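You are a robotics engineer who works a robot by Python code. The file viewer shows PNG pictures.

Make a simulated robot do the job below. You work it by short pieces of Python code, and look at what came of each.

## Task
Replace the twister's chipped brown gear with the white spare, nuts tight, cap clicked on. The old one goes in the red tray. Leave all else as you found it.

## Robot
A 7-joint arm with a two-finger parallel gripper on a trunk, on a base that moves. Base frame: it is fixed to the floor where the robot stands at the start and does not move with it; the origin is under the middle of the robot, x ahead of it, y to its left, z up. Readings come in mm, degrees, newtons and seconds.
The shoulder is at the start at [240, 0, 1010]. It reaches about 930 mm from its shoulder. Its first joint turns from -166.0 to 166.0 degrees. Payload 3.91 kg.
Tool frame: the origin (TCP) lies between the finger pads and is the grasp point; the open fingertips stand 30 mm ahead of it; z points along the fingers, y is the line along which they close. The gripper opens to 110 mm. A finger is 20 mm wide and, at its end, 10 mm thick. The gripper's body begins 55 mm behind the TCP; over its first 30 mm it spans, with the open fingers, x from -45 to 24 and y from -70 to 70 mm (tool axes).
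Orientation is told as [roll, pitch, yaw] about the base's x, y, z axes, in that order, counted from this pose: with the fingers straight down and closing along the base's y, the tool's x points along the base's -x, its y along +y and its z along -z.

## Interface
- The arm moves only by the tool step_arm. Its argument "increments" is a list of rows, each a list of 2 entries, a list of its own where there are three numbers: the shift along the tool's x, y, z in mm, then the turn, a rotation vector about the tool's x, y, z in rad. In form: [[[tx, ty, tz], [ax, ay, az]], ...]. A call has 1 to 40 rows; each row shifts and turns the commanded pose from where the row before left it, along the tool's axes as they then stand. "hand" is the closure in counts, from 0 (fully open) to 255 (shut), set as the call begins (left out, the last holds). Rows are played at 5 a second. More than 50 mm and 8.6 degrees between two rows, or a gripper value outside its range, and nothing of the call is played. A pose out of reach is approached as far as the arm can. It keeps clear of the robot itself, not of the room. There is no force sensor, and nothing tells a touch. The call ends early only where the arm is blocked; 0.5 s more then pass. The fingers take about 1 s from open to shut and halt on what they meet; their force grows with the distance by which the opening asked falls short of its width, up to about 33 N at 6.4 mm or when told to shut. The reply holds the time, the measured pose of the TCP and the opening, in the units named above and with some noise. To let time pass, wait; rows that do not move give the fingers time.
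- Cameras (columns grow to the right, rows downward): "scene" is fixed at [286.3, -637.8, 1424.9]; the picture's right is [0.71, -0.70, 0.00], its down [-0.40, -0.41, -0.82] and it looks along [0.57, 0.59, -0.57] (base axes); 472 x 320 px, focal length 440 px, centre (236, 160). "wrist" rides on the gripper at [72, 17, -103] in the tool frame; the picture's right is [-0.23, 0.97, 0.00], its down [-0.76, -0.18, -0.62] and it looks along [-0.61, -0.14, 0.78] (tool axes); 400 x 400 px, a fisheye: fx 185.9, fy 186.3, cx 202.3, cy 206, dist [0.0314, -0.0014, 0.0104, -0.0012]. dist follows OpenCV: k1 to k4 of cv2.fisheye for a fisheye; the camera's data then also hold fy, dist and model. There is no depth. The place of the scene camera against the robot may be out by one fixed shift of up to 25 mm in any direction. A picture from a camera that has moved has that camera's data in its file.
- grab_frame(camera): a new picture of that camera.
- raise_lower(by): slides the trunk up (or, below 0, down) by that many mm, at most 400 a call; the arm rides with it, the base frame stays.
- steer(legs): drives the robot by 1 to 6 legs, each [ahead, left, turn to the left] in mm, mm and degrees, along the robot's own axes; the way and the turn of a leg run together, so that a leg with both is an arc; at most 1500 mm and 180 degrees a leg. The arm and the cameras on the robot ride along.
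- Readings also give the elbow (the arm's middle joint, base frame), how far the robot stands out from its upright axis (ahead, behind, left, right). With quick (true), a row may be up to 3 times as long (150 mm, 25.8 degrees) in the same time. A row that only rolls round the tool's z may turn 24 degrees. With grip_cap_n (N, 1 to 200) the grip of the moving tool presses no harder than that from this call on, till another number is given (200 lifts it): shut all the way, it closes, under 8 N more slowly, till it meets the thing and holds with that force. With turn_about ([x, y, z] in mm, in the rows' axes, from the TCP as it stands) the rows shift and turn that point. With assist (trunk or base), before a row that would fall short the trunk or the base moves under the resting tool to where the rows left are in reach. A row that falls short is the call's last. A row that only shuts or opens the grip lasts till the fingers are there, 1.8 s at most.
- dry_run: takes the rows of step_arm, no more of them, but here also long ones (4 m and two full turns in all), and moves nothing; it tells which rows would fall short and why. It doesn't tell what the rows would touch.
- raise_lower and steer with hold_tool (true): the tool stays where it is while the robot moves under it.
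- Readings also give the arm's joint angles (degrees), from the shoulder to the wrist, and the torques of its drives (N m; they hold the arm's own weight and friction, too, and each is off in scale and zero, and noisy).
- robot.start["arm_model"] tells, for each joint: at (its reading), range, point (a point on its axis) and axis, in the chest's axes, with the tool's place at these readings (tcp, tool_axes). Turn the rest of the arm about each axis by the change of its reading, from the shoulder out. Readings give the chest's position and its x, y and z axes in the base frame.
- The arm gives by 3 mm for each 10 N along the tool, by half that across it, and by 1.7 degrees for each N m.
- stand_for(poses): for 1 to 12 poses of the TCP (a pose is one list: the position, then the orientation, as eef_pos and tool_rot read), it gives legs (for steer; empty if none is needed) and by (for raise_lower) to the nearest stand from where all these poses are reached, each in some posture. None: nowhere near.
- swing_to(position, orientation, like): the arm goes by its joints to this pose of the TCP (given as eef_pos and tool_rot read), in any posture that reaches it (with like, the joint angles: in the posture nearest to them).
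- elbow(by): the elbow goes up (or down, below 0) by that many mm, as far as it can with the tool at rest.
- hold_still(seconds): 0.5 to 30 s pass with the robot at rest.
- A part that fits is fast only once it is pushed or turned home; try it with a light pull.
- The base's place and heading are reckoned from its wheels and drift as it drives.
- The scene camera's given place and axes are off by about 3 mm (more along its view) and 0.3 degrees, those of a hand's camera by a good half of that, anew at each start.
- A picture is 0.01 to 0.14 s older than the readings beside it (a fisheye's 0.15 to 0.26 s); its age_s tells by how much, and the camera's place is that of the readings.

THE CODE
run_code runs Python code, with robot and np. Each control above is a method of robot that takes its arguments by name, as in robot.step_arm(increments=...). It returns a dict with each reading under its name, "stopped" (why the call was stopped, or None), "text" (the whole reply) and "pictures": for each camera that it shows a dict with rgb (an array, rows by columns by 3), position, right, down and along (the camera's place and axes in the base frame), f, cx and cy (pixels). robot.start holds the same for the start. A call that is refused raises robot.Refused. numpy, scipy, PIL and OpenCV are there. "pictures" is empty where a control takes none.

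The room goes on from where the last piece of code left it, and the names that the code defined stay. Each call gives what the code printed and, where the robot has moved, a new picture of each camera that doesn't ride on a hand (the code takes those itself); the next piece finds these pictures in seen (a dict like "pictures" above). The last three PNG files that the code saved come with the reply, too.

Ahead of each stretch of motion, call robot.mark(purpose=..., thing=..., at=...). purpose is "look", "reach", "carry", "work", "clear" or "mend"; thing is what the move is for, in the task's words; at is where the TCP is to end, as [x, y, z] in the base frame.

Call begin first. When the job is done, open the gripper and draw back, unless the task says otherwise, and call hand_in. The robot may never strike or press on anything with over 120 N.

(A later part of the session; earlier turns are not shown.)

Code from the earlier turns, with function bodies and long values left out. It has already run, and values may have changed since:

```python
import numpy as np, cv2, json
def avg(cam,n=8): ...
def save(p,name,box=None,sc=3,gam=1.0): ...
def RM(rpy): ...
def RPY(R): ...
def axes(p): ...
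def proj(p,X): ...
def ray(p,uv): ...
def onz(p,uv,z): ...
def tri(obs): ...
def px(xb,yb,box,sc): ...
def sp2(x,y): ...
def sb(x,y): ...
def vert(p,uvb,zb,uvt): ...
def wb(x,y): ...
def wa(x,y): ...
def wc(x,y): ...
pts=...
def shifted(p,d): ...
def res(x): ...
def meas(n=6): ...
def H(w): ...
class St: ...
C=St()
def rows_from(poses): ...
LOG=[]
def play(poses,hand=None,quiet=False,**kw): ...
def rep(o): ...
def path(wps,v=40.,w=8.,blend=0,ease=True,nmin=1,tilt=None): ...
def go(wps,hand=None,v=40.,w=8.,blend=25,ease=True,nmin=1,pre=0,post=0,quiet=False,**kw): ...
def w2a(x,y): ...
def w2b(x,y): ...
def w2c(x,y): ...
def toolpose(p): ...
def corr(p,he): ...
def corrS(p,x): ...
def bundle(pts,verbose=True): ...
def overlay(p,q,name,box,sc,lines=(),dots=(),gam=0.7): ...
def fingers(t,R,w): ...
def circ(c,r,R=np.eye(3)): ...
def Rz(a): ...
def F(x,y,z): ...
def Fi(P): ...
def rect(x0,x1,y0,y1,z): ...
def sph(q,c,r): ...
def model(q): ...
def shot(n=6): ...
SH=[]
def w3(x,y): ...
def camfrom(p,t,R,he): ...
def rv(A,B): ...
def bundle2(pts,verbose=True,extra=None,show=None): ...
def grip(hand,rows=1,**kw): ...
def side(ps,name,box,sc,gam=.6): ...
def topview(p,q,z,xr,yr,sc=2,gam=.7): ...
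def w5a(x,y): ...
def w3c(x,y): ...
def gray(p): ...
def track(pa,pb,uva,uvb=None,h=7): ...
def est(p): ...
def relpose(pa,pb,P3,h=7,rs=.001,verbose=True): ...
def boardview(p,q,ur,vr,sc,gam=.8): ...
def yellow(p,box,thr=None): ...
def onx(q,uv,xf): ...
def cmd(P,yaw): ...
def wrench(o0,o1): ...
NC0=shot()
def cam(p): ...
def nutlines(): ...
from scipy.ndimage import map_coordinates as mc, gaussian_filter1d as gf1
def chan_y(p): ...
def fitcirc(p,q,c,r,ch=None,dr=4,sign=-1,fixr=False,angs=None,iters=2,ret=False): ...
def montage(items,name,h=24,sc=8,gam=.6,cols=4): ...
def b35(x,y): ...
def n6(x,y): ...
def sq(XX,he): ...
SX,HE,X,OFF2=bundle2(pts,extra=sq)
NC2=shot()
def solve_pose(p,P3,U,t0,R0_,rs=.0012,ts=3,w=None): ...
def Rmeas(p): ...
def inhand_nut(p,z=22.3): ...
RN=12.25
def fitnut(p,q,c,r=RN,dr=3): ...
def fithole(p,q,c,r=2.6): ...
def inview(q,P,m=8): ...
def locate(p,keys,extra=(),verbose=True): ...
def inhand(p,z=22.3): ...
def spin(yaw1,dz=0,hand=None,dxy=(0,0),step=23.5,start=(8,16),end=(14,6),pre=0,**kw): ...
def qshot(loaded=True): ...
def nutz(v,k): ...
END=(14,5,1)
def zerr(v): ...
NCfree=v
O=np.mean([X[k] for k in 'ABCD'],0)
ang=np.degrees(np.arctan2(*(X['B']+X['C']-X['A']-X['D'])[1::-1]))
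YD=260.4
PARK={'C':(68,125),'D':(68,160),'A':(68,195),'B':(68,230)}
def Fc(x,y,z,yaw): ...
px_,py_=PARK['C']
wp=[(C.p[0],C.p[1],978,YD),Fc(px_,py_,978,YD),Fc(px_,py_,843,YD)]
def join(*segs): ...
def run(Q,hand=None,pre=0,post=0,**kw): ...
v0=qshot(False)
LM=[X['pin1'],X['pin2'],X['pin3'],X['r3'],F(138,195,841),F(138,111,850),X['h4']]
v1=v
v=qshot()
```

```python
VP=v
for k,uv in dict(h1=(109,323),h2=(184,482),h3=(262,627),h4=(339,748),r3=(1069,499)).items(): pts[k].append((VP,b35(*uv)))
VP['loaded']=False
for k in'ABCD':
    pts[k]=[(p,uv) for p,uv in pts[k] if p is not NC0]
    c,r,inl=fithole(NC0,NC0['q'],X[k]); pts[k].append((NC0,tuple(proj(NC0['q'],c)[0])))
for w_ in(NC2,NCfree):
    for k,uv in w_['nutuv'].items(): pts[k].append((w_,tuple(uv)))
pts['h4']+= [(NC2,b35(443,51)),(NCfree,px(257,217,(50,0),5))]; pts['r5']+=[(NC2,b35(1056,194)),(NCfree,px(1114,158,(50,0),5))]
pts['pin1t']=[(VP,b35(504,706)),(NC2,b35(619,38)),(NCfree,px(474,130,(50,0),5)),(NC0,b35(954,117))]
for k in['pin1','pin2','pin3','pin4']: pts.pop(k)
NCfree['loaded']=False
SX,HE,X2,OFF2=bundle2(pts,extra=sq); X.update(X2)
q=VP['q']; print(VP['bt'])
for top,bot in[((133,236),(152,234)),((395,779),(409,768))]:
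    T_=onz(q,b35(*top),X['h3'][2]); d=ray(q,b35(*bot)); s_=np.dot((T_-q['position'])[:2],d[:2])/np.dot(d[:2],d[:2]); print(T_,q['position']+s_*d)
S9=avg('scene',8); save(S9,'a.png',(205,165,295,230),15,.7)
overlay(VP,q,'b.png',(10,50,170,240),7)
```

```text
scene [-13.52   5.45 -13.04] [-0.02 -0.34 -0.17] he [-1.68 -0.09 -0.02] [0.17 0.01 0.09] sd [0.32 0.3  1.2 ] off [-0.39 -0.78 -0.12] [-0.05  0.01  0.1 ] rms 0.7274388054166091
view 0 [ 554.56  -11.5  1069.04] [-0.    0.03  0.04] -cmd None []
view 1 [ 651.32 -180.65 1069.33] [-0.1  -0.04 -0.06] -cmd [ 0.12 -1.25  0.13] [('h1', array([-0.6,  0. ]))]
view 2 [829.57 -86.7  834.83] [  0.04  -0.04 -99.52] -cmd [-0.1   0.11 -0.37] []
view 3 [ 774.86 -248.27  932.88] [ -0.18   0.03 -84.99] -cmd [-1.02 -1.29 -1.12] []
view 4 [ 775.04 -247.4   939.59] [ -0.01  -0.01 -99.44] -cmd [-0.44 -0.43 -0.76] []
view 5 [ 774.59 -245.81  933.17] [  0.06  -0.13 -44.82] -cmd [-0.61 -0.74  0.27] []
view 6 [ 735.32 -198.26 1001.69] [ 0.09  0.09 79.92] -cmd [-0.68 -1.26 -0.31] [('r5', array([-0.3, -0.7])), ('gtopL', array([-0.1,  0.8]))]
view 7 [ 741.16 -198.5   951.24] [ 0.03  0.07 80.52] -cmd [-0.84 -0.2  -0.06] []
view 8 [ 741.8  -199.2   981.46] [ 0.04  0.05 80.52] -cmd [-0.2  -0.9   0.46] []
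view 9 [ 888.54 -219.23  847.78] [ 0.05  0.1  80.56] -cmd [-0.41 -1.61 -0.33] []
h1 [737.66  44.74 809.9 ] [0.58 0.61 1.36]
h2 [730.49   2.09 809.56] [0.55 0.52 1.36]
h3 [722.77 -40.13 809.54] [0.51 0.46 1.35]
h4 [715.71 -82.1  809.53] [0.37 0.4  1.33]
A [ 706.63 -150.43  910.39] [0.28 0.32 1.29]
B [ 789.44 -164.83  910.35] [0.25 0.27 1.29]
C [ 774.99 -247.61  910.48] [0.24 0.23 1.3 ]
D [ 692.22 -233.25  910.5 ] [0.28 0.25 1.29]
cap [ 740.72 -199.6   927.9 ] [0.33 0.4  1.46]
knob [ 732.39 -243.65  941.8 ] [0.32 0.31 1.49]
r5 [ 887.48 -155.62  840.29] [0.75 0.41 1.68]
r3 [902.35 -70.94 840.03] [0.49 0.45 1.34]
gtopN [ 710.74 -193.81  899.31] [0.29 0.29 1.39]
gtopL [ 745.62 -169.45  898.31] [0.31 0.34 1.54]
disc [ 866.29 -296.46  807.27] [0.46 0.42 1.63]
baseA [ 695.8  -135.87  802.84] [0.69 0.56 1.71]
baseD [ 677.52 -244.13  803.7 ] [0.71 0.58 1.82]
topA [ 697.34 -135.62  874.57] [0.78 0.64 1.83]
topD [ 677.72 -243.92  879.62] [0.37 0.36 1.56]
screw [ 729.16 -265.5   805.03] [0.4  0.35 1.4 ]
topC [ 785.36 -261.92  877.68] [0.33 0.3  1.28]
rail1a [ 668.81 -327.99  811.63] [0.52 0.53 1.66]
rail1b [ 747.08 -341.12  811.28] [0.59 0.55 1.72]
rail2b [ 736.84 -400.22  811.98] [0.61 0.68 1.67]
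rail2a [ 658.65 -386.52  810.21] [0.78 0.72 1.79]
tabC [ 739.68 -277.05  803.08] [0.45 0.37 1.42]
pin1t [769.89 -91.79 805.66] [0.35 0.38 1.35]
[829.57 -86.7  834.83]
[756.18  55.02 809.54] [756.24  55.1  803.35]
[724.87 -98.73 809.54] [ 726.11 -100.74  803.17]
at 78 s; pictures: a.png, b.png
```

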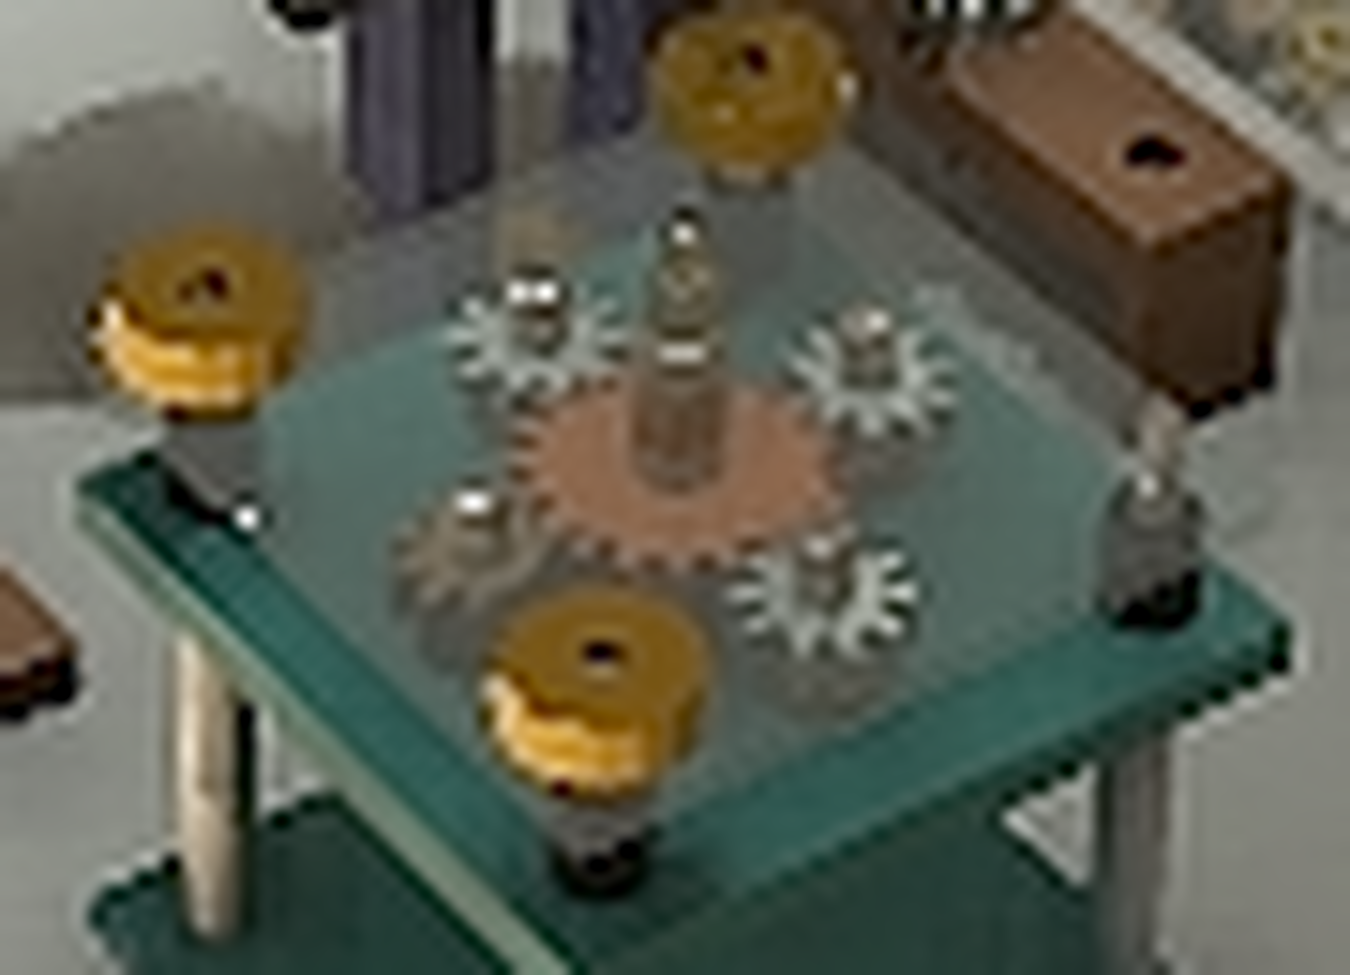

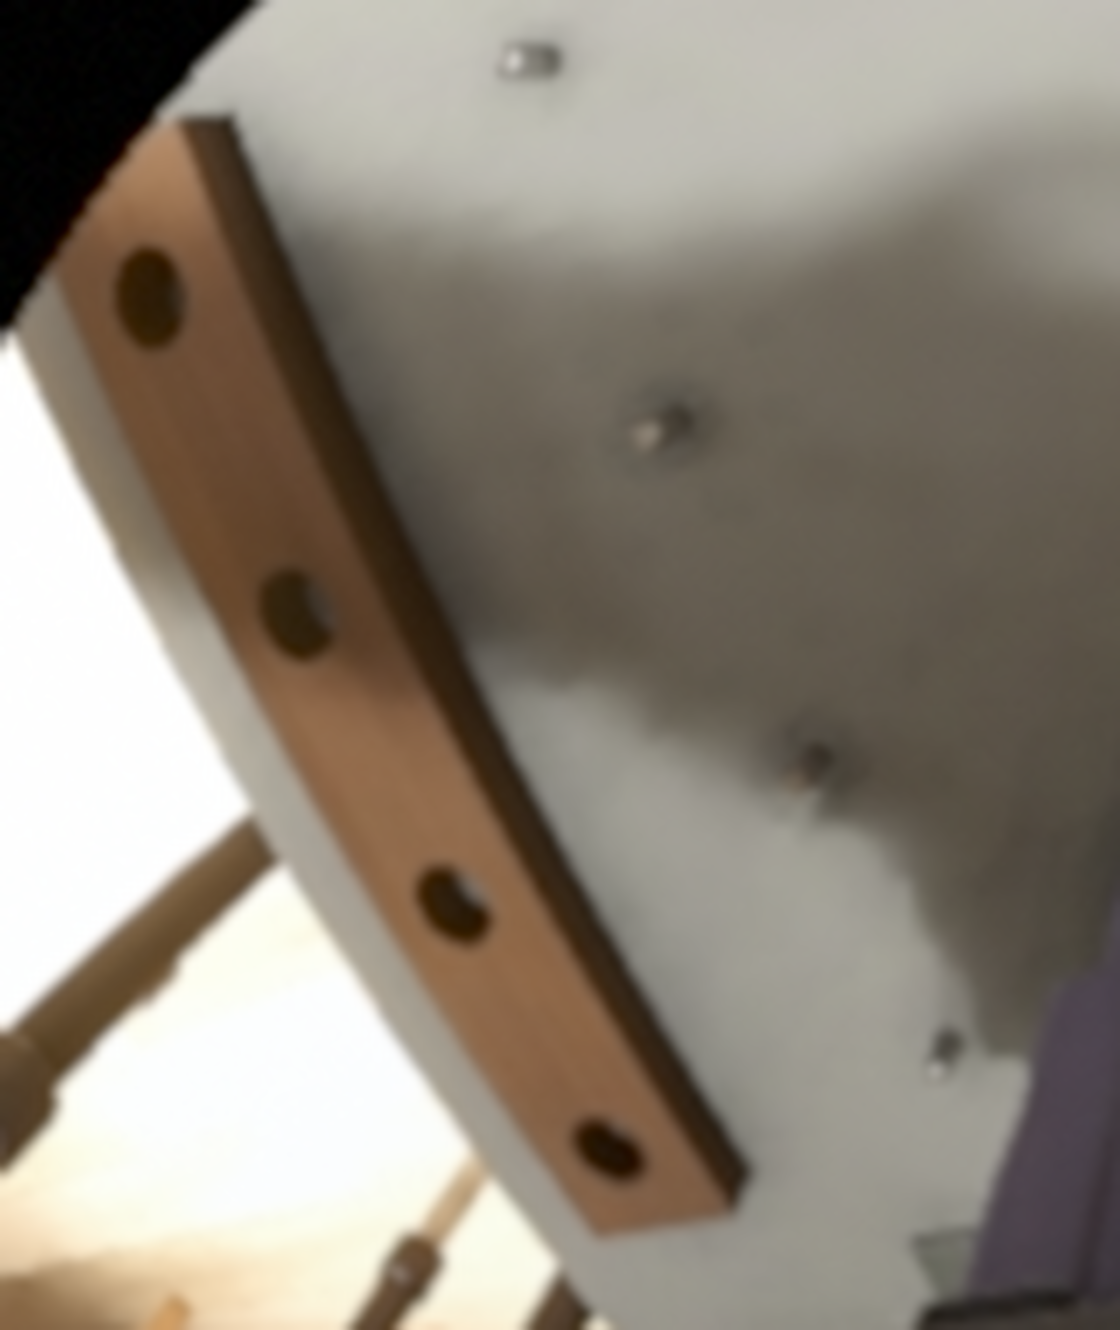

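```python
v1=v
o=go([(C.p[0],C.p[1],832.7,YD)],v=4,post=2)
LM=[X['h1'],X['h2'],X['h3'],X['h4'],X['r3'],F(136,195.5,840)]
v=qshot(); print(zerr(v),wrench(LOG[-2][2],LOG[-1][2])); print(relpose(v1,v,LM,h=7)[0])
```

```text
t 78.8 pos [829.1, -87.5, 834.3] rot [0.2, 0.0, -99.5] err [-0.57 -0.7   1.6 ] [-0.03 -0.2   0.1 ] grip 23.8 
   q [-61.4, 97.7, 91.7, 103.3, 82.9, 86.6, -122.2] tq [0.41, 16.28, -6.34, -0.63, 0.1, -0.2, -0.06] chest z 1008.5
1.6970245110832138 [ 0.04 -0.78  1.77  0.03 -0.01 -0.13 -0.03]
actual minus commanded motion [ 0.33 -0.2   1.8 ] rot deg [ 0.01 -0.01  0.  ] resid px [-0.01  0.05 -0.01  0.04  0.08 -0.05 -0.06 -0.04 -0.06  0.01  0.07 -0.03] match [0.08 0.08 0.12 0.08 0.13 0.04]
[829.9  -86.9  834.14]
at 79 s; pictures: scene
```

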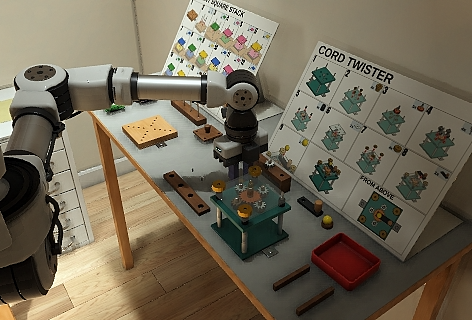

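```python
TZ=803.2; PARKP={'C':np.array([829.9,-86.9,834.2])}
robot.mark(purpose='clear',thing='nut (far right)',at=[830,-87,875])
o=go([(C.p[0],C.p[1],834.6,YD)],hand=H(37),ease=False,post=1)
def flow(wps,yaw1,s0,s1,v=35,blend=20,wmax=22.):
    """position along wps; yaw goes to yaw1 between path lengths s0 and (total-s1)"""
    Q=path([tuple(w[:3])+(C.yaw,) for w in wps],.5,8,blend,False); P=np.r_[[C.p],Q[:,:3]]
    s=np.r_[0,np.cumsum(np.linalg.norm(np.diff(P,axis=0),axis=1))]
    u=np.clip((s-s0)/(s[-1]-s1-s0),0,1); u=gf1(u,14,mode='nearest'); u=(u-u[0])/(u[-1]-u[0]); Y=C.yaw+(yaw1-C.yaw)*u
    T=np.r_[0,np.cumsum(np.maximum(np.diff(s)/v,np.abs(np.diff(Y))/wmax))]
    n=int(np.ceil(T[-1]+1.6)); wt=np.ones(n); wt[0]=.5; wt[-1]=.25; wt[-2]=.65
    while (wt/wt.sum()*T[-1]).max()>1: wt=np.r_[wt[:1],1,wt[1:]]
    tt=np.cumsum(wt)/wt.sum()*T[-1]
    return np.c_[[np.interp(tt,T,P[:,k]) for k in range(3)]+[np.interp(tt,T,Y)]].T
def tonut(k,z,yaw):
    P=np.array(cmd(np.r_[X[k][:2],z],0)[:3])
    return flow([(C.p[0],C.p[1],975),(P[0],P[1],975),P],yaw,50,25)
Q=tonut('D',932.7,-45); print(Q)
print(robot.dry_run(increments=rows_from([(q[:3],RM([0,0,q[3]])) for q in Q]))['text'])
robot.mark(purpose='reach',thing='nut (near right)',at=list(np.r_[X['D'][:2],932.7]))
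try:
    o=run(Q,post=1); QUICK={}
except robot.Refused as e:
    print('refused',e)
```

```text
t 79.5 pos [829.1, -87.5, 834.2] rot [0.2, 0.0, -99.5] err [-0.57 -0.7  -0.4 ] [-0.03 -0.2   0.1 ] grip 36.6 
   q [-61.4, 97.8, 91.6, 103.4, 82.8, 86.6, -122.2] tq [0.13, 17.3, -7.8, -0.89, 0.11, -0.12, -0.06] chest z 1008.4
[[ 829.67  -86.8   851.43  260.4 ]
 [ 829.67  -86.8   885.08  257.23]
 [ 829.67  -86.8   907.85  236.13]
 [ 829.67  -86.8   928.11  214.98]
 [ 829.67  -86.8   948.38  193.82]
 [ 827.32  -89.3   967.98  172.67]
 [ 814.93 -102.48  975.    151.52]
 [ 801.06 -117.25  975.    130.36]
 [ 787.18 -132.01  975.    109.21]
 [ 773.3  -146.78  975.     88.06]
 [ 759.42 -161.55  975.     66.9 ]
 [ 745.55 -176.32  975.     45.75]
 [ 731.67 -191.08  975.     24.6 ]
 [ 717.79 -205.85  975.      3.44]
 [ 703.92 -220.61  974.78  -17.71]
 [ 693.2  -232.01  962.69  -38.86]
 [ 692.52 -232.75  941.31  -44.98]
 [ 692.52 -232.75  932.9   -45.  ]]
every row is in reach
refused row 3 steps farther than a row can; nothing moved
at 80 s; pictures: scene
```

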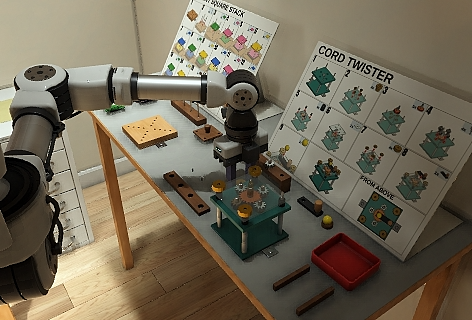

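```python
def tonut(k,z,yaw):
    P=np.array(cmd(np.r_[X[k][:2],z],0)[:3])
    return flow([(C.p[0],C.p[1],975),(P[0],P[1],975),P],yaw,50,12,wmax=20)
robot.mark(purpose='reach',thing='nut (near right)',at=list(np.r_[X['D'][:2],932.7]))
o=run(tonut('D',948,-45),post=2,quick=True); print(o["joints allow a turn about the tool's z of"])
v=qshot(False); locate(v,'ABD'); ND0=v
overlay(v,v['q'],'a.png',(0,0,400,260),3.5,nutlines(),dots=[X[k] for k in 'ABCD'],gam=.6)
print(v['bR'].T@(X['D']-v['bt']))
```

```text
t 83.8 pos [692.8, -232.9, 948.7] rot [0.1, -0.2, -45.1] err [ 0.28 -0.15  0.5 ] [-0.07 -0.21 -0.1 ] grip 36.6 
   q [-54.8, 99.8, 71.2, 126.3, 70.9, 98.8, 150.4] tq [0.06, 13.64, -6.24, -2.3, 0.19, -0.16, -0.1] chest z 1012.2
[20.0, -330.0]
located [ 692.53 -233.27  946.51] [  0.06  -0.1  -45.14] -cmd [ 0.01 -0.52 -1.69] ['A', 'B', 'D'] [2.84 2.67 2.9 ] res [ 0.16 -0.06 -0.24  0.08 -0.02 -0.03]
[ 0.29 -0.25 36.01]
at 84 s; pictures: scene, a.png
```

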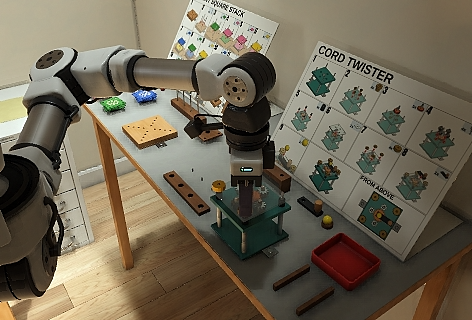

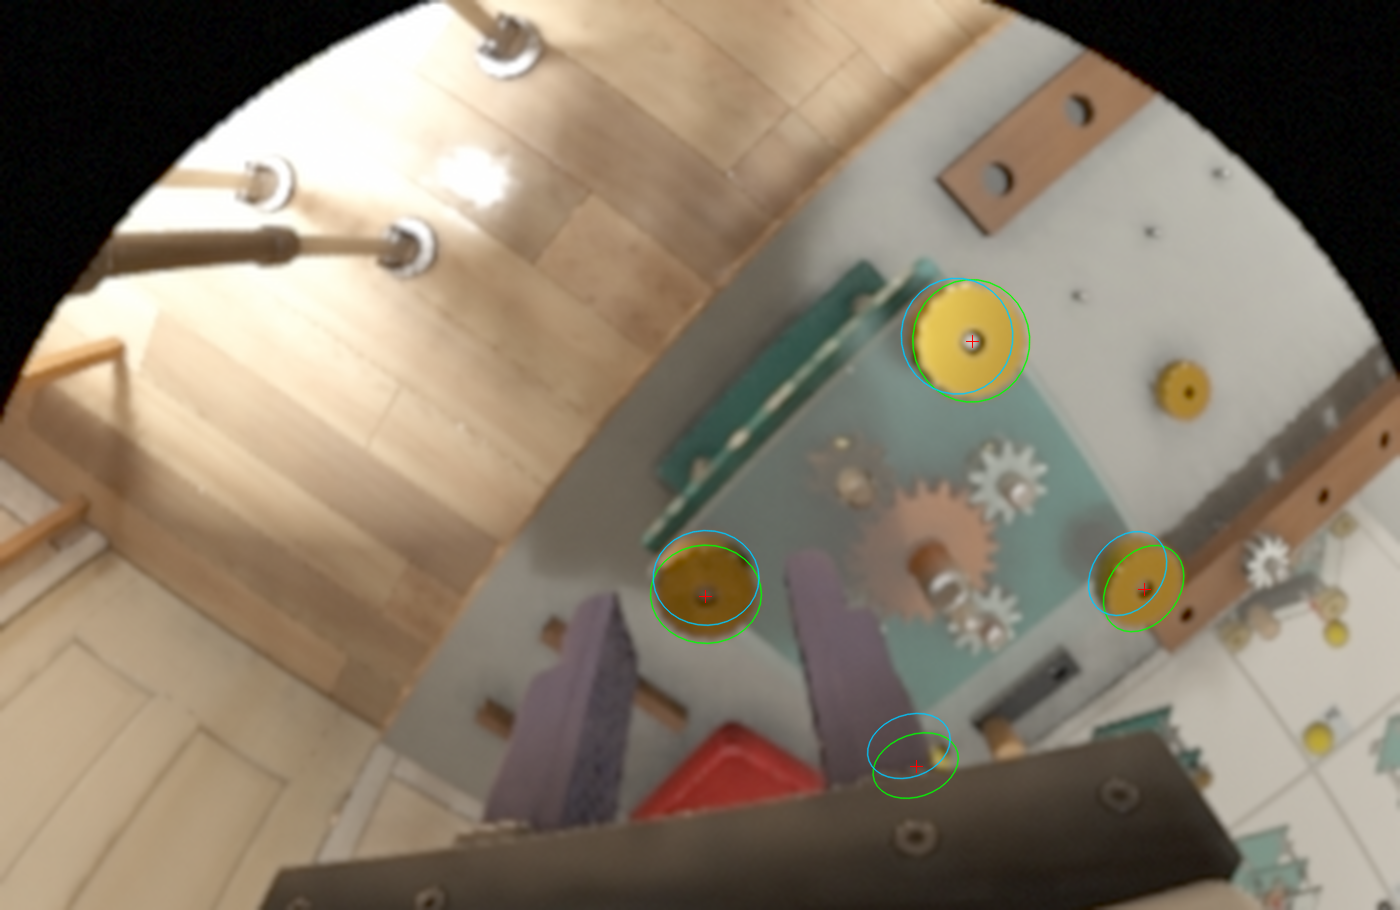

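```python
def unscrew(k,name,y0=-45,y1=265):
    robot.mark(purpose='work',thing=name,at=list(np.r_[X[k][:2],939]))
    for s_ in range(4):
        o=spin(y1,dz=.69,hand=255,pre=1,end=(14,6),quiet=True); print(s_,'turned',o['time_s'],np.array(o['eef_pos'])-C.p,o['grip_width'],o['joint torques'],o['stopped'])
        if o['stopped']: return False
        o=spin(y0,hand=H(32),pre=1,end=(14,6),quiet=True)
        if o['stopped']: return False
    o=spin(YD,dz=3.7,hand=255,pre=1,end=END)
    v=qshot(); print('zerr',zerr(v),inhand(v)); return v
d=X['D']-ND0['bt']
o=go([(C.p[0]+d[0]*.7,C.p[1]+d[1]*.7,932.7,-45)],v=12)
v=unscrew('D','nut (near right)'); NDfree=v; locate(v,'AB')
save(v,'a.png',(100,30,400,230),4,.6)
```

```text
t 84.7 pos [692.4, -233.9, 933.3] rot [0.1, -0.2, -45.1] err [ 0.1  -1.17  0.6 ] [-0.07 -0.21 -0.1 ] grip 36.6 
   q [-54.9, 98.7, 73.1, 127.4, 72.9, 97.8, 150.1] tq [0.01, 13.6, -6.72, -1.9, 0.14, -0.15, -0.08] chest z 1012.2
0 turned 89.0 [-0.1  -0.17 -2.19] 23.8 [0.28, 13.69, -6.31, -2.6, 0.16, -0.2, -0.11] None
1 turned 97.4 [-0.1  -0.07 -2.48] 23.4 [0.05, 12.82, -5.29, -2.74, 0.03, -0.23, -0.09] None
2 turned 106.2 [ 0.3  -0.57 -2.17] 23.7 [0.12, 11.8, -5.33, -2.16, 0.13, 0.03, -0.11] None
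3 turned 114.7 [ 0.3  -0.97 -2.36] 23.8 [0.27, 12.76, -5.41, -2.31, -0.01, -0.05, -0.04] None
t 123.3 pos [692.4, -232.9, 936.9] rot [0.1, 0.2, -99.3] err [ 0.1  -0.17 -2.26] [ 0.18 -0.13  0.3 ] grip 23.3 
   q [-58.2, 110.9, 77.3, 126.9, 66.0, 87.2, -151.2] tq [-0.04, 13.06, -6.55, -3.37, 0.05, -0.16, -0.04] chest z 1010.4
zerr -2.13118488572718 (array([-2.02, -0.3 , 22.3 ]), np.float64(2.69), np.int64(17), array([202.22, 181.05]))
located [ 692.81 -233.07  936.27] [  0.04   0.06 -99.48] -cmd [ 0.51 -0.34 -2.89] ['A', 'B'] [2.78 2.76] res [-0.05 -0.49 -0.01  1.14]
at 123 s; pictures: scene, a.png
```

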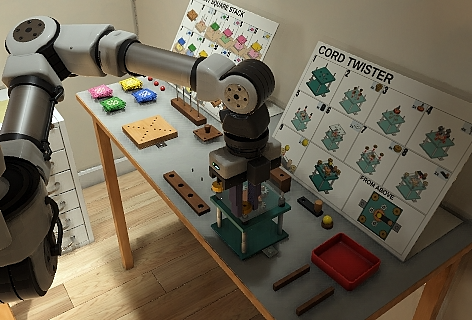

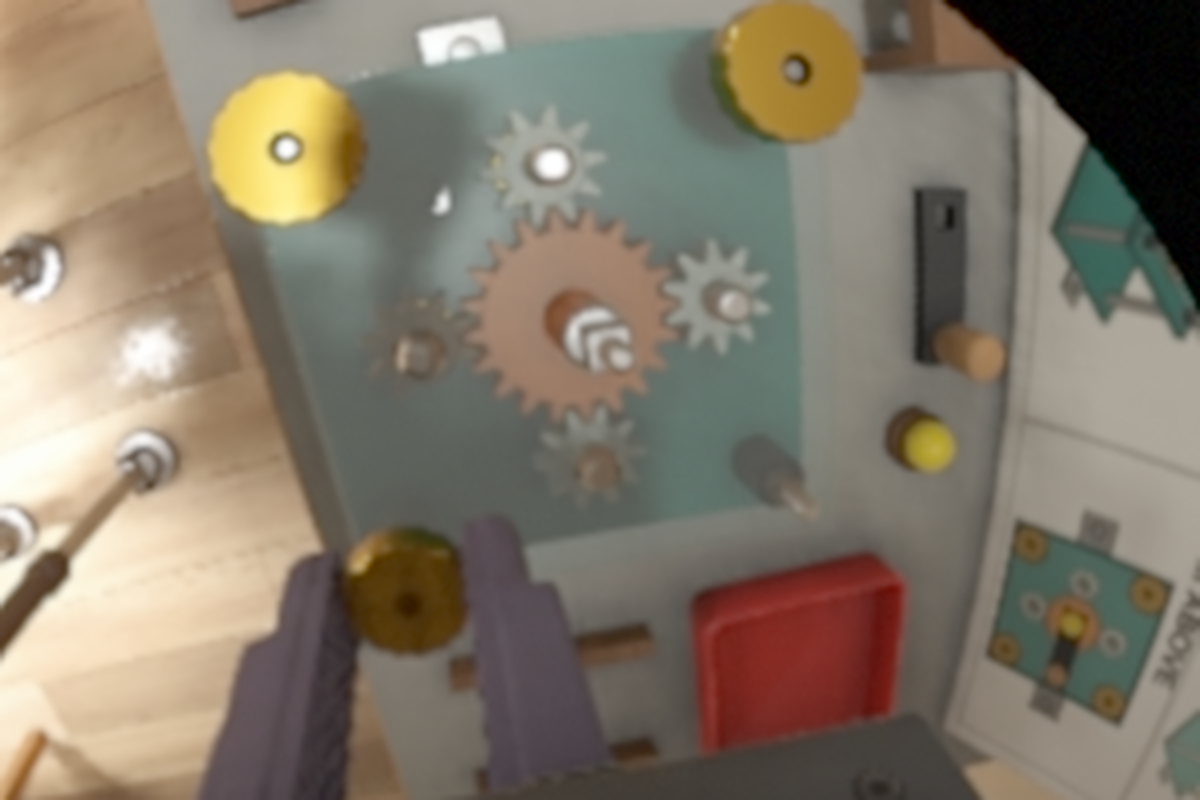

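```python
for l in LOG[-10:]: print(l[2]['time_s'],np.array(l[2]['eef_pos'])-l[0],l[2]['chest position'][2],l[2]['joint angles'],l[2]['joint torques'])
robot.mark(purpose='carry',thing='nut (near right)',at=list(F(*PARK['D'],834)))
o=go([(C.p[0],C.p[1],C.p[2]+4,YD)],v=3,post=1)
v=qshot(False); print('zerr',zerr(v),inhand(v)); locate(v,'AB'); print(nutz(v,'D'))
montage([(v,v['q'],X[k],[circ(X[k],RN),circ(X[k],2.7)]) for k in 'ABDC'],'a.png')
```

```text
84.7 [ 0.1  -1.17  0.6 ] 1012.2 [-54.9, 98.7, 73.1, 127.4, 72.9, 97.8, 150.1] [0.01, 13.6, -6.72, -1.9, 0.14, -0.15, -0.08]
89.0 [-0.1  -0.17 -2.19] 1010.1 [-57.9, 109.3, 77.4, 127.2, 67.3, 87.8, -156.2] [0.28, 13.69, -6.31, -2.6, 0.16, -0.2, -0.11]
93.0 [-0.1   0.13 -2.39] 1008.8 [-54.6, 97.7, 72.0, 127.2, 73.0, 99.3, 149.8] [0.49, 14.26, -6.67, -1.83, 0.16, -0.02, -0.12]
97.4 [-0.1  -0.07 -2.48] 1008.9 [-58.4, 111.6, 78.1, 127.1, 65.9, 85.9, -155.5] [0.05, 12.82, -5.29, -2.74, 0.03, -0.23, -0.09]
101.9 [-0.6   0.03 -3.08] 1009.4 [-55.0, 98.9, 72.7, 127.2, 72.3, 98.1, 150.2] [0.55, 13.3, -6.87, -2.29, 0.05, 0.0, -0.06]
106.2 [ 0.3  -0.57 -2.17] 1010.3 [-58.0, 110.9, 78.1, 127.0, 66.4, 86.7, -155.9] [0.12, 11.8, -5.33, -2.16, 0.13, 0.03, -0.11]
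110.5 [ 0.5  -0.77 -2.37] 1012.4 [-54.8, 98.5, 72.9, 127.2, 72.8, 98.2, 150.1] [0.48, 13.96, -6.52, -1.48, 0.13, -0.02, -0.13]
114.7 [ 0.3  -0.97 -2.36] 1009.7 [-57.8, 109.6, 77.3, 127.1, 67.0, 87.8, -156.4] [0.27, 12.76, -5.41, -2.31, -0.01, -0.05, -0.04]
119.0 [ 1.2   0.13 -3.36] 1009.9 [-54.5, 97.3, 72.1, 127.0, 73.2, 99.5, 149.9] [-0.02, 13.81, -6.76, -1.95, -0.02, 0.02, -0.1]
123.3 [ 0.1  -0.17 -2.26] 1010.4 [-58.2, 110.9, 77.3, 126.9, 66.0, 87.2, -151.2] [-0.04, 13.06, -6.55, -3.37, 0.05, -0.16, -0.04]
t 124.2 pos [692.1, -232.1, 939.7] rot [0.1, 0.1, -99.5] err [-0.2   0.63 -3.46] [ 0.08 -0.12  0.1 ] grip 23.3 
   q [-58.2, 111.0, 76.9, 126.6, 65.7, 87.4, -151.0] tq [-0.07, 12.83, -6.48, -3.19, 0.09, -0.07, -0.08] chest z 1010.4
zerr -3.3536658682293137 (array([-2.1 , -0.38, 22.3 ]), np.float64(2.67), np.int64(20), array([202.14, 181.15]))
located [ 692.23 -233.21  939.68] [  0.06   0.04 -99.53] -cmd [-0.06 -0.47 -3.48] ['A', 'B'] [2.77 2.79] res [ 0.02  0.06 -0.01 -0.06]
(np.float64(920.832580958001), array([ 0.12, -0.05]))
at 124 s; pictures: scene, a.png
```

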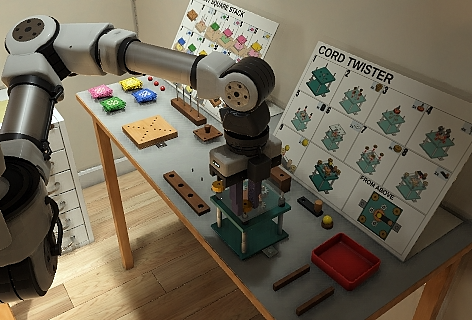

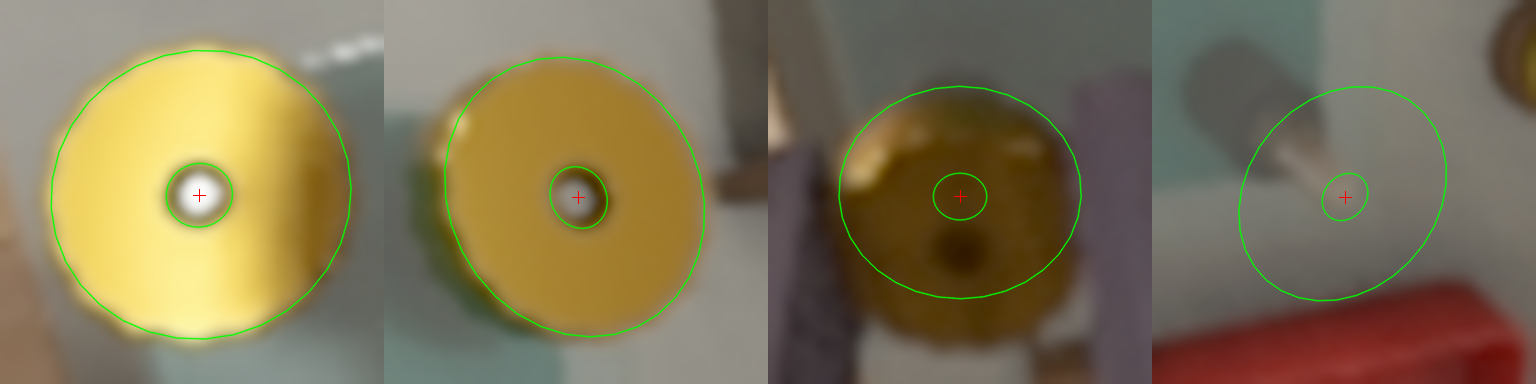

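```python
def locate2(p,P3,h=6,verbose=True,ref=None):
    """pose from dark round holes (world points with radius)"""
    t0=(p['t']+p['read'])/2; R00=Rmeas(p); t,R=t0,R00
    g=np.log(np.asarray(p['rgb'],np.float32)[...,0]+5)
    for it in range(2):
        q=camfrom(p,t,R,HE); PP=[];U=[]
        for P,r in P3:
            if not inview(q,P,10): continue
            u=proj(q,P)[0]
            c,rr,inl=fitcirc(p,q,P,r,ch=np.exp(g),dr=2.5,sign=1)
            if inl>=30 and abs(rr-r)<.8: PP.append(P);U.append(proj(q,c)[0])
        t,R,e=solve_pose(p,PP,U,t0,R00,ts=1.5)
    p['bt'],p['bR']=t,R; p['q']=camfrom(p,t,R,HE)
    if verbose: print('located',t,RPY(R),'-cmd',t-p['cp'],'-read',t-t0,len(PP),'res',e)
    return t,R
for k,r in[('h1',4.8),('h2',4.8),('h3',4.8),('h4',4.8),('r3',3.8)]:
    c,rr,inl=fitcirc(VP,VP['q'],X[k],r,ch=VP['rgb'][...,0].astype(np.float32),dr=2.5,sign=1); print(k,c-X[k],rr,inl)
c,rr,inl=fitcirc(VP,VP['q'],onz(VP['q'],b35(1063,235),X['r3'][2]),3.8,ch=VP['rgb'][...,0].astype(np.float32),dr=2.5,sign=1); X['r2']=c; print(Fi(c),rr,inl)
OFF=np.array([-0.1,-0.3,-3.0])
def park(k,name,zend):
    x_,y_=PARK[k]
    robot.mark(purpose='carry',thing=name,at=list(F(x_,y_,zend)))
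    P=Fc(x_,y_,978,YD)
    o=run(join(([(C.p[0],C.p[1],C.p[2]+8,YD)],8,0,False),([(C.p[0],C.p[1],P[2],YD),P,Fc(x_,y_,zend+7,YD)],35,20,True)),post=1)
    return qshot(False)
v=park('D','nut (near right)',833.7)
HOLES=[(X[k],4.8) for k in('h1','h2','h3','h4')]+[(X[k],3.5) for k in('r2','r3','r5')]
locate2(v,HOLES)
save(v,'a.png',(0,0,400,260),3.5,.7)
```

```text
h1 [ 0.02 -0.35  0.  ] 6.029419773160073 60
h2 [-0.49  0.13  0.  ] 6.037704265266253 52
h3 [-0.38  0.01  0.  ] 5.931603559354386 51
h4 [-0.74 -0.52  0.  ] 5.802984245460927 53
r3 [ 0.1 -0.2  0. ] 4.036856054091447 60
[137.13 196.46 840.03] 4.163897682276419 60
t 127.6 pos [835.3, -54.2, 840.4] rot [0.1, 0.1, -99.5] err [-0.15 -1.68 -3.3 ] [ 0.08 -0.12  0.1 ] grip 23.3 
   q [-63.6, 97.6, 90.9, 100.7, 82.8, 87.6, -117.6] tq [0.15, 17.59, -8.19, -0.47, 0.17, -0.09, -0.12] chest z 1009.8
located [835.66 -53.89 842.78] [  0.04   0.02 -99.54] -cmd [ 0.21 -1.37 -0.92] -read [0.22 0.19 2.58] 2 res [-0.05 -0.04  0.07  0.06]
at 128 s; pictures: scene, a.png
```

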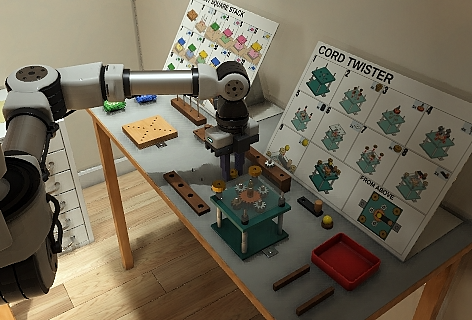

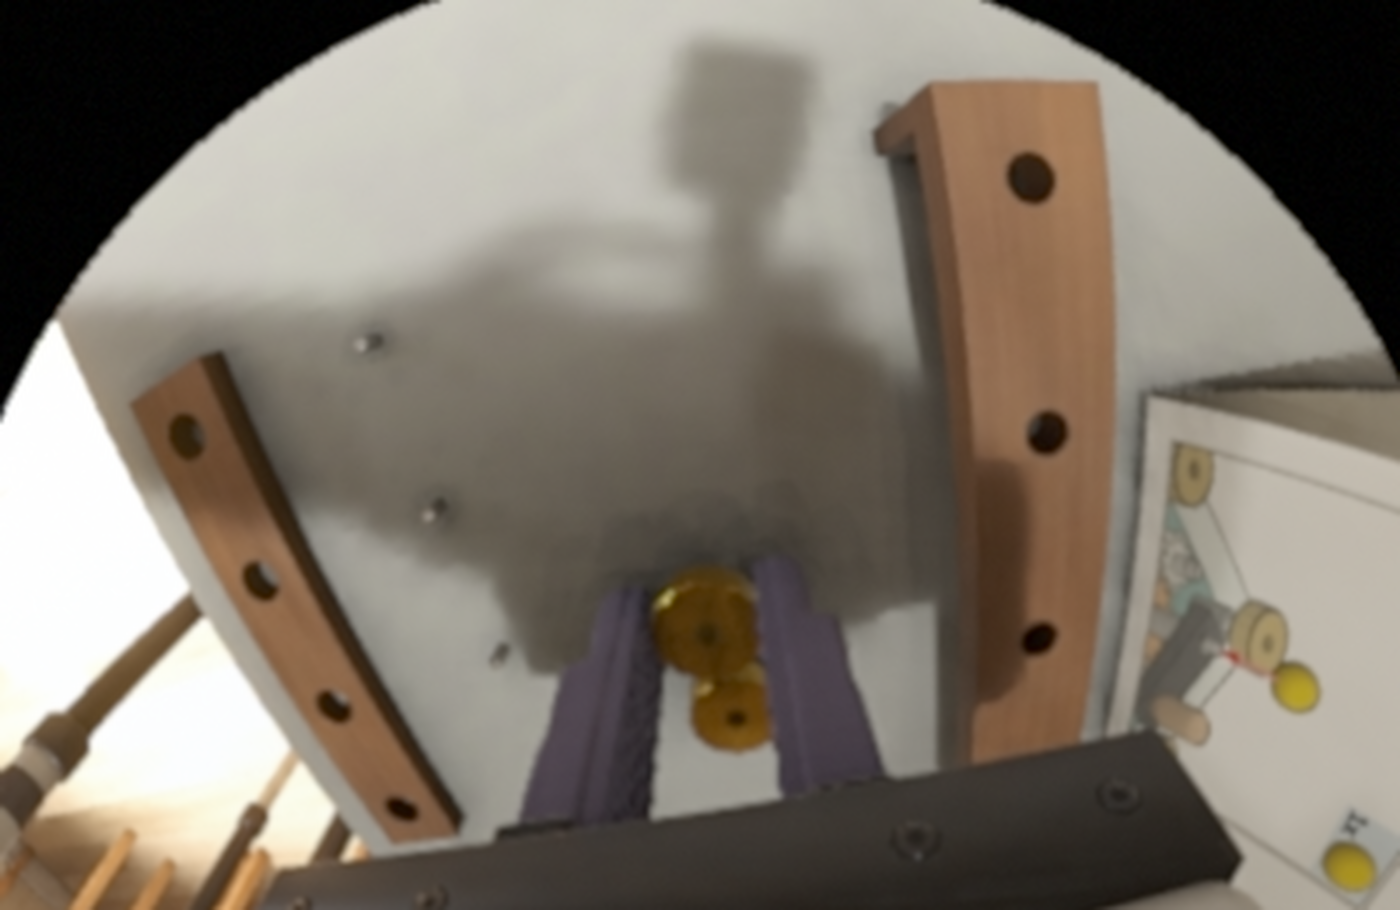

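```python
HOLES=[(X[k],6.0) for k in('h1','h2','h3','h4')]+[(X[k],4.1) for k in('r2','r3','r5')]
def setdown(k,name,v,zend):
    zact=(v['t'][2]+v['read'][2])/2
    o=go([(C.p[0],C.p[1],C.p[2]+zend-zact,YD)],v=5,post=1)
    robot.mark(purpose='clear',thing=name,at=list(F(*PARK[k],875)))
    o=go([(C.p[0],C.p[1],C.p[2]+.5,YD)],hand=H(37),ease=False,post=1)
    w=qshot(False); locate2(w,HOLES); PARKP[k]=w['bt'].copy(); return w
w=setdown('D','nut (near right)',v,833.6); print(inhand(w))
def updoff(n=3):
    global OFF
    OFF=np.mean([(s['t']+s['read'])/2-s['cp'] for s in SH[-n:]],0); print('OFF',OFF)
updoff(2)
robot.mark(purpose='reach',thing='nut (near left)',at=list(np.r_[X['A'][:2],933]))
o=run(tonut('A',948,-45),post=2,quick=True); print(o["joints allow a turn about the tool's z of"])
v=qshot(False); locate(v,'AB'); NA0=v
overlay(v,v['q'],'a.png',(0,0,400,260),3.5,nutlines(),dots=[X[k] for k in 'ABCD'],gam=.6)
print(v['bR'].T@(X['A']-v['bt']))
```

```text
t 128.5 pos [836.8, -54.6, 834.9] rot [0.1, 0.1, -99.5] err [ 1.35 -2.08 -2.2 ] [ 0.08 -0.12  0.1 ] grip 23.3 
   q [-63.5, 97.2, 91.5, 100.6, 83.3, 87.2, -117.5] tq [-0.26, 17.44, -7.73, -0.5, 0.22, -0.13, -0.04] chest z 1009.8
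t 129.5 pos [836.7, -54.2, 835.4] rot [0.1, 0.1, -99.5] err [ 1.25 -1.68 -2.2 ] [ 0.08 -0.12  0.1 ] grip 37.3 
   q [-63.6, 97.3, 91.5, 100.6, 83.3, 87.2, -117.4] tq [0.09, 18.05, -7.83, -0.62, 0.08, -0.06, -0.06] chest z 1009.8
located [836.   -53.32 834.68] [  0.05   0.07 -99.51] -cmd [ 0.56 -0.8  -2.92] -read [-0.13  0.11 -0.48] 5 res [-0.36 -0.    0.35  0.04  0.07 -0.02 -0.04 -0.07  0.01  0.05]
(array([-0.09, -0.08, 22.3 ]), np.float64(2.52), np.int64(19), array([201.94, 178.92]))
OFF [ 0.34 -1.24 -2.97]
t 133.8 pos [705.0, -150.3, 948.6] rot [0.0, -0.2, -45.0] err [-1.29 -1.11 -2.37] [-0.14 -0.14  0.  ] grip 37.3 
   q [-66.0, 96.2, 69.6, 124.8, 73.0, 102.7, 163.1] tq [0.75, 14.64, -6.54, -1.98, 0.17, -0.17, -0.1] chest z 1013.4
[10.0, -150.0]
located [ 705.65 -149.85  948.64] [  0.    -0.12 -45.02] -cmd [-0.64 -0.66 -2.33] ['A'] [2.84] res [0. 0.]
[-1.02  0.28 38.25]
at 134 s; pictures: scene, a.png
```

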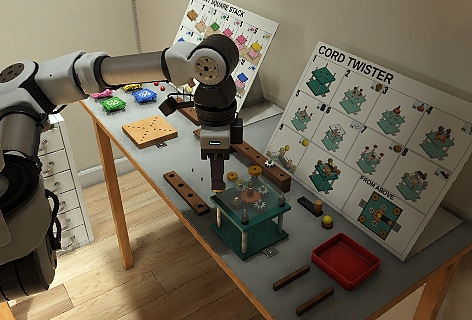

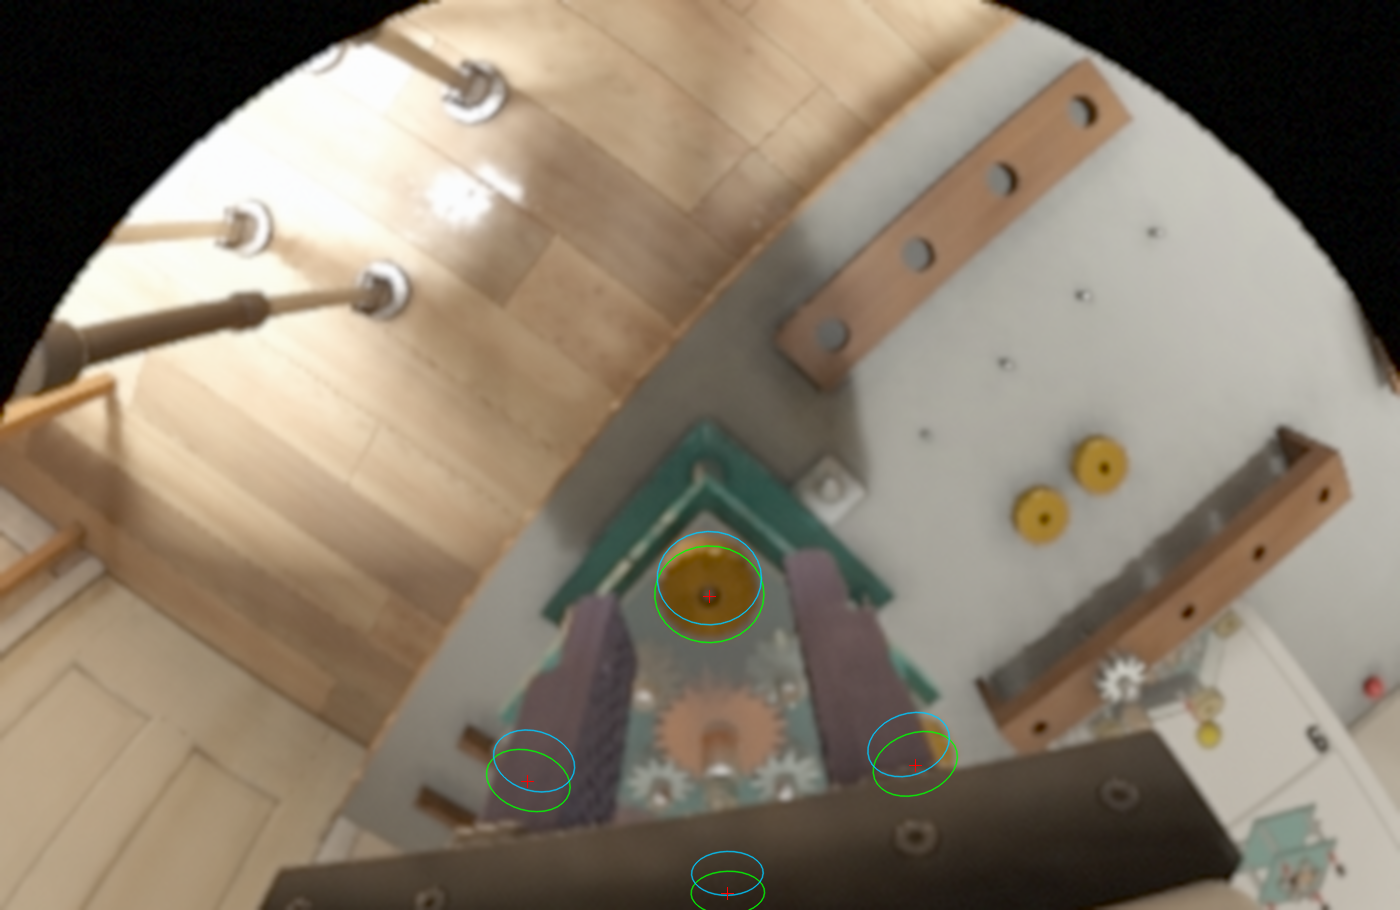

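```python
def onto(k,v,z=933.0,yaw=None):
    d=np.r_[X[k][:2],z]-v['bt']
    return go([tuple(C.p+d)+(C.yaw if yaw is None else yaw,)],v=12,post=1)
o=onto('A',NA0); print(o["joints allow a turn about the tool's z of"])
print(robot.dry_run(increments=[[[0,0,0],[0,0,-np.radians(310/14)]]]*14)['text'])
v=qshot(False); locate(v,'A'); print(v['bR'].T@(X['A']-v['bt']))
```

```text
t 134.8 pos [707.7, -151.3, 933.1] rot [0.0, -0.2, -44.9] err [ 0.43 -1.53 -2.23] [-0.14 -0.14  0.1 ] grip 37.3 
   q [-66.0, 95.0, 71.6, 125.7, 75.0, 101.6, 162.8] tq [0.2, 14.03, -6.57, -1.56, 0.07, -0.13, -0.02] chest z 1013.4
[10.0, -170.0]
every row is in reach
located [ 706.7  -151.26  932.58] [ -0.02  -0.1  -44.98] -cmd [-0.56 -1.49 -2.76] ['A'] [2.76] res [-0. -0.]
[ 0.68  0.54 22.18]
at 135 s; pictures: scene
```

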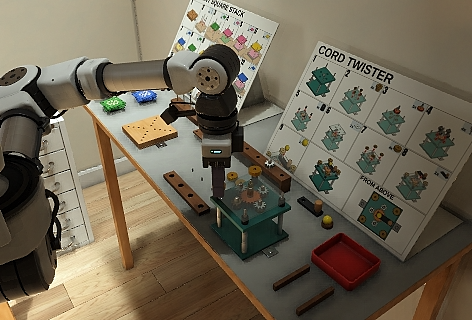

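```python
def act():
    p=robot.grab_frame(camera='wrist')['pictures']['wrist']; return (toolpose(p)[0]+np.array(LOG[-1][2]['eef_pos']))/2
def unscrew(k,name,y0=-45,y1=265):
    robot.mark(purpose='work',thing=name,at=list(np.r_[X[k][:2],939]))
    for s_ in range(4):
        o=spin(y1,dz=.69,hand=255,pre=1,end=(14,6),quiet=True); a=act(); print(s_,'turned',o['time_s'],a,a-C.p,o['grip_width'],o['joint torques'],o['stopped'])
        if o['stopped']: return False
        e=932.8+.69*(s_+1)-a[2]
        o=spin(y0,dz=.7*e if abs(e)>.9 else 0,hand=H(32),pre=1,end=(14,6),quiet=True); a=act(); print('   back',a,a-C.p)
        if o['stopped']: return False
    z0=a[2]
    o=spin(YD,dz=4.2,hand=255,pre=1,end=END)
    v=qshot(); print('rise',(v['t'][2]+v['read'][2])/2-z0,inhand(v)); return v
v=unscrew('A','nut (near left)'); NAfree=v
save(v,'a.png',(100,30,400,230),4,.6)
```

```text
0 turned 139.1 [ 706.03 -150.75  933.76] [-1.24 -0.98 -2.26] 23.4 [-1.16, 12.57, -5.47, -4.65, 1.01, -0.11, -0.13] None
   back [ 707.21 -150.43  931.51] [-0.06 -0.66 -4.51]
1 turned 147.9 [ 706.34 -150.86  933.24] [-0.93 -1.08 -3.48] 23.4 [-0.8, 13.39, -5.84, -3.72, 0.67, 0.09, -0.12] None
   back [ 707.23 -150.04  932.73] [-0.04 -0.26 -4.64]
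2 turned 156.6 [ 706.26 -151.62  934.37] [-1.01 -1.85 -3.69] 23.5 [-1.28, 13.54, -5.71, -4.14, 1.18, -0.09, -0.1] None
   back [ 708.1  -149.91  932.42] [ 0.83 -0.14 -5.64]
3 turned 164.8 [ 705.51 -150.84  932.76] [-1.76 -1.07 -5.99] 23.4 [0.31, 13.36, -6.01, -4.07, 0.79, -0.54, -0.09] None
   back [ 707.75 -150.71  933.48] [ 0.49 -0.94 -7.23]
t 173.4 pos [707.1, -150.4, 938.2] rot [-0.1, -0.3, -99.2] err [-0.17 -0.63 -6.71] [-0.28  0.15  0.4 ] grip 23.6 
   q [-70.1, 109.9, 77.7, 125.1, 66.7, 87.9, -137.7] tq [-0.4, 13.98, -6.82, -4.19, 0.7, -0.32, -0.05] chest z 1012.0
rise 4.91549070667952 (array([-0.92, -0.01, 22.3 ]), np.float64(2.62), np.int64(24), array([202.27, 179.8 ]))
at 173 s; pictures: scene, a.png
```

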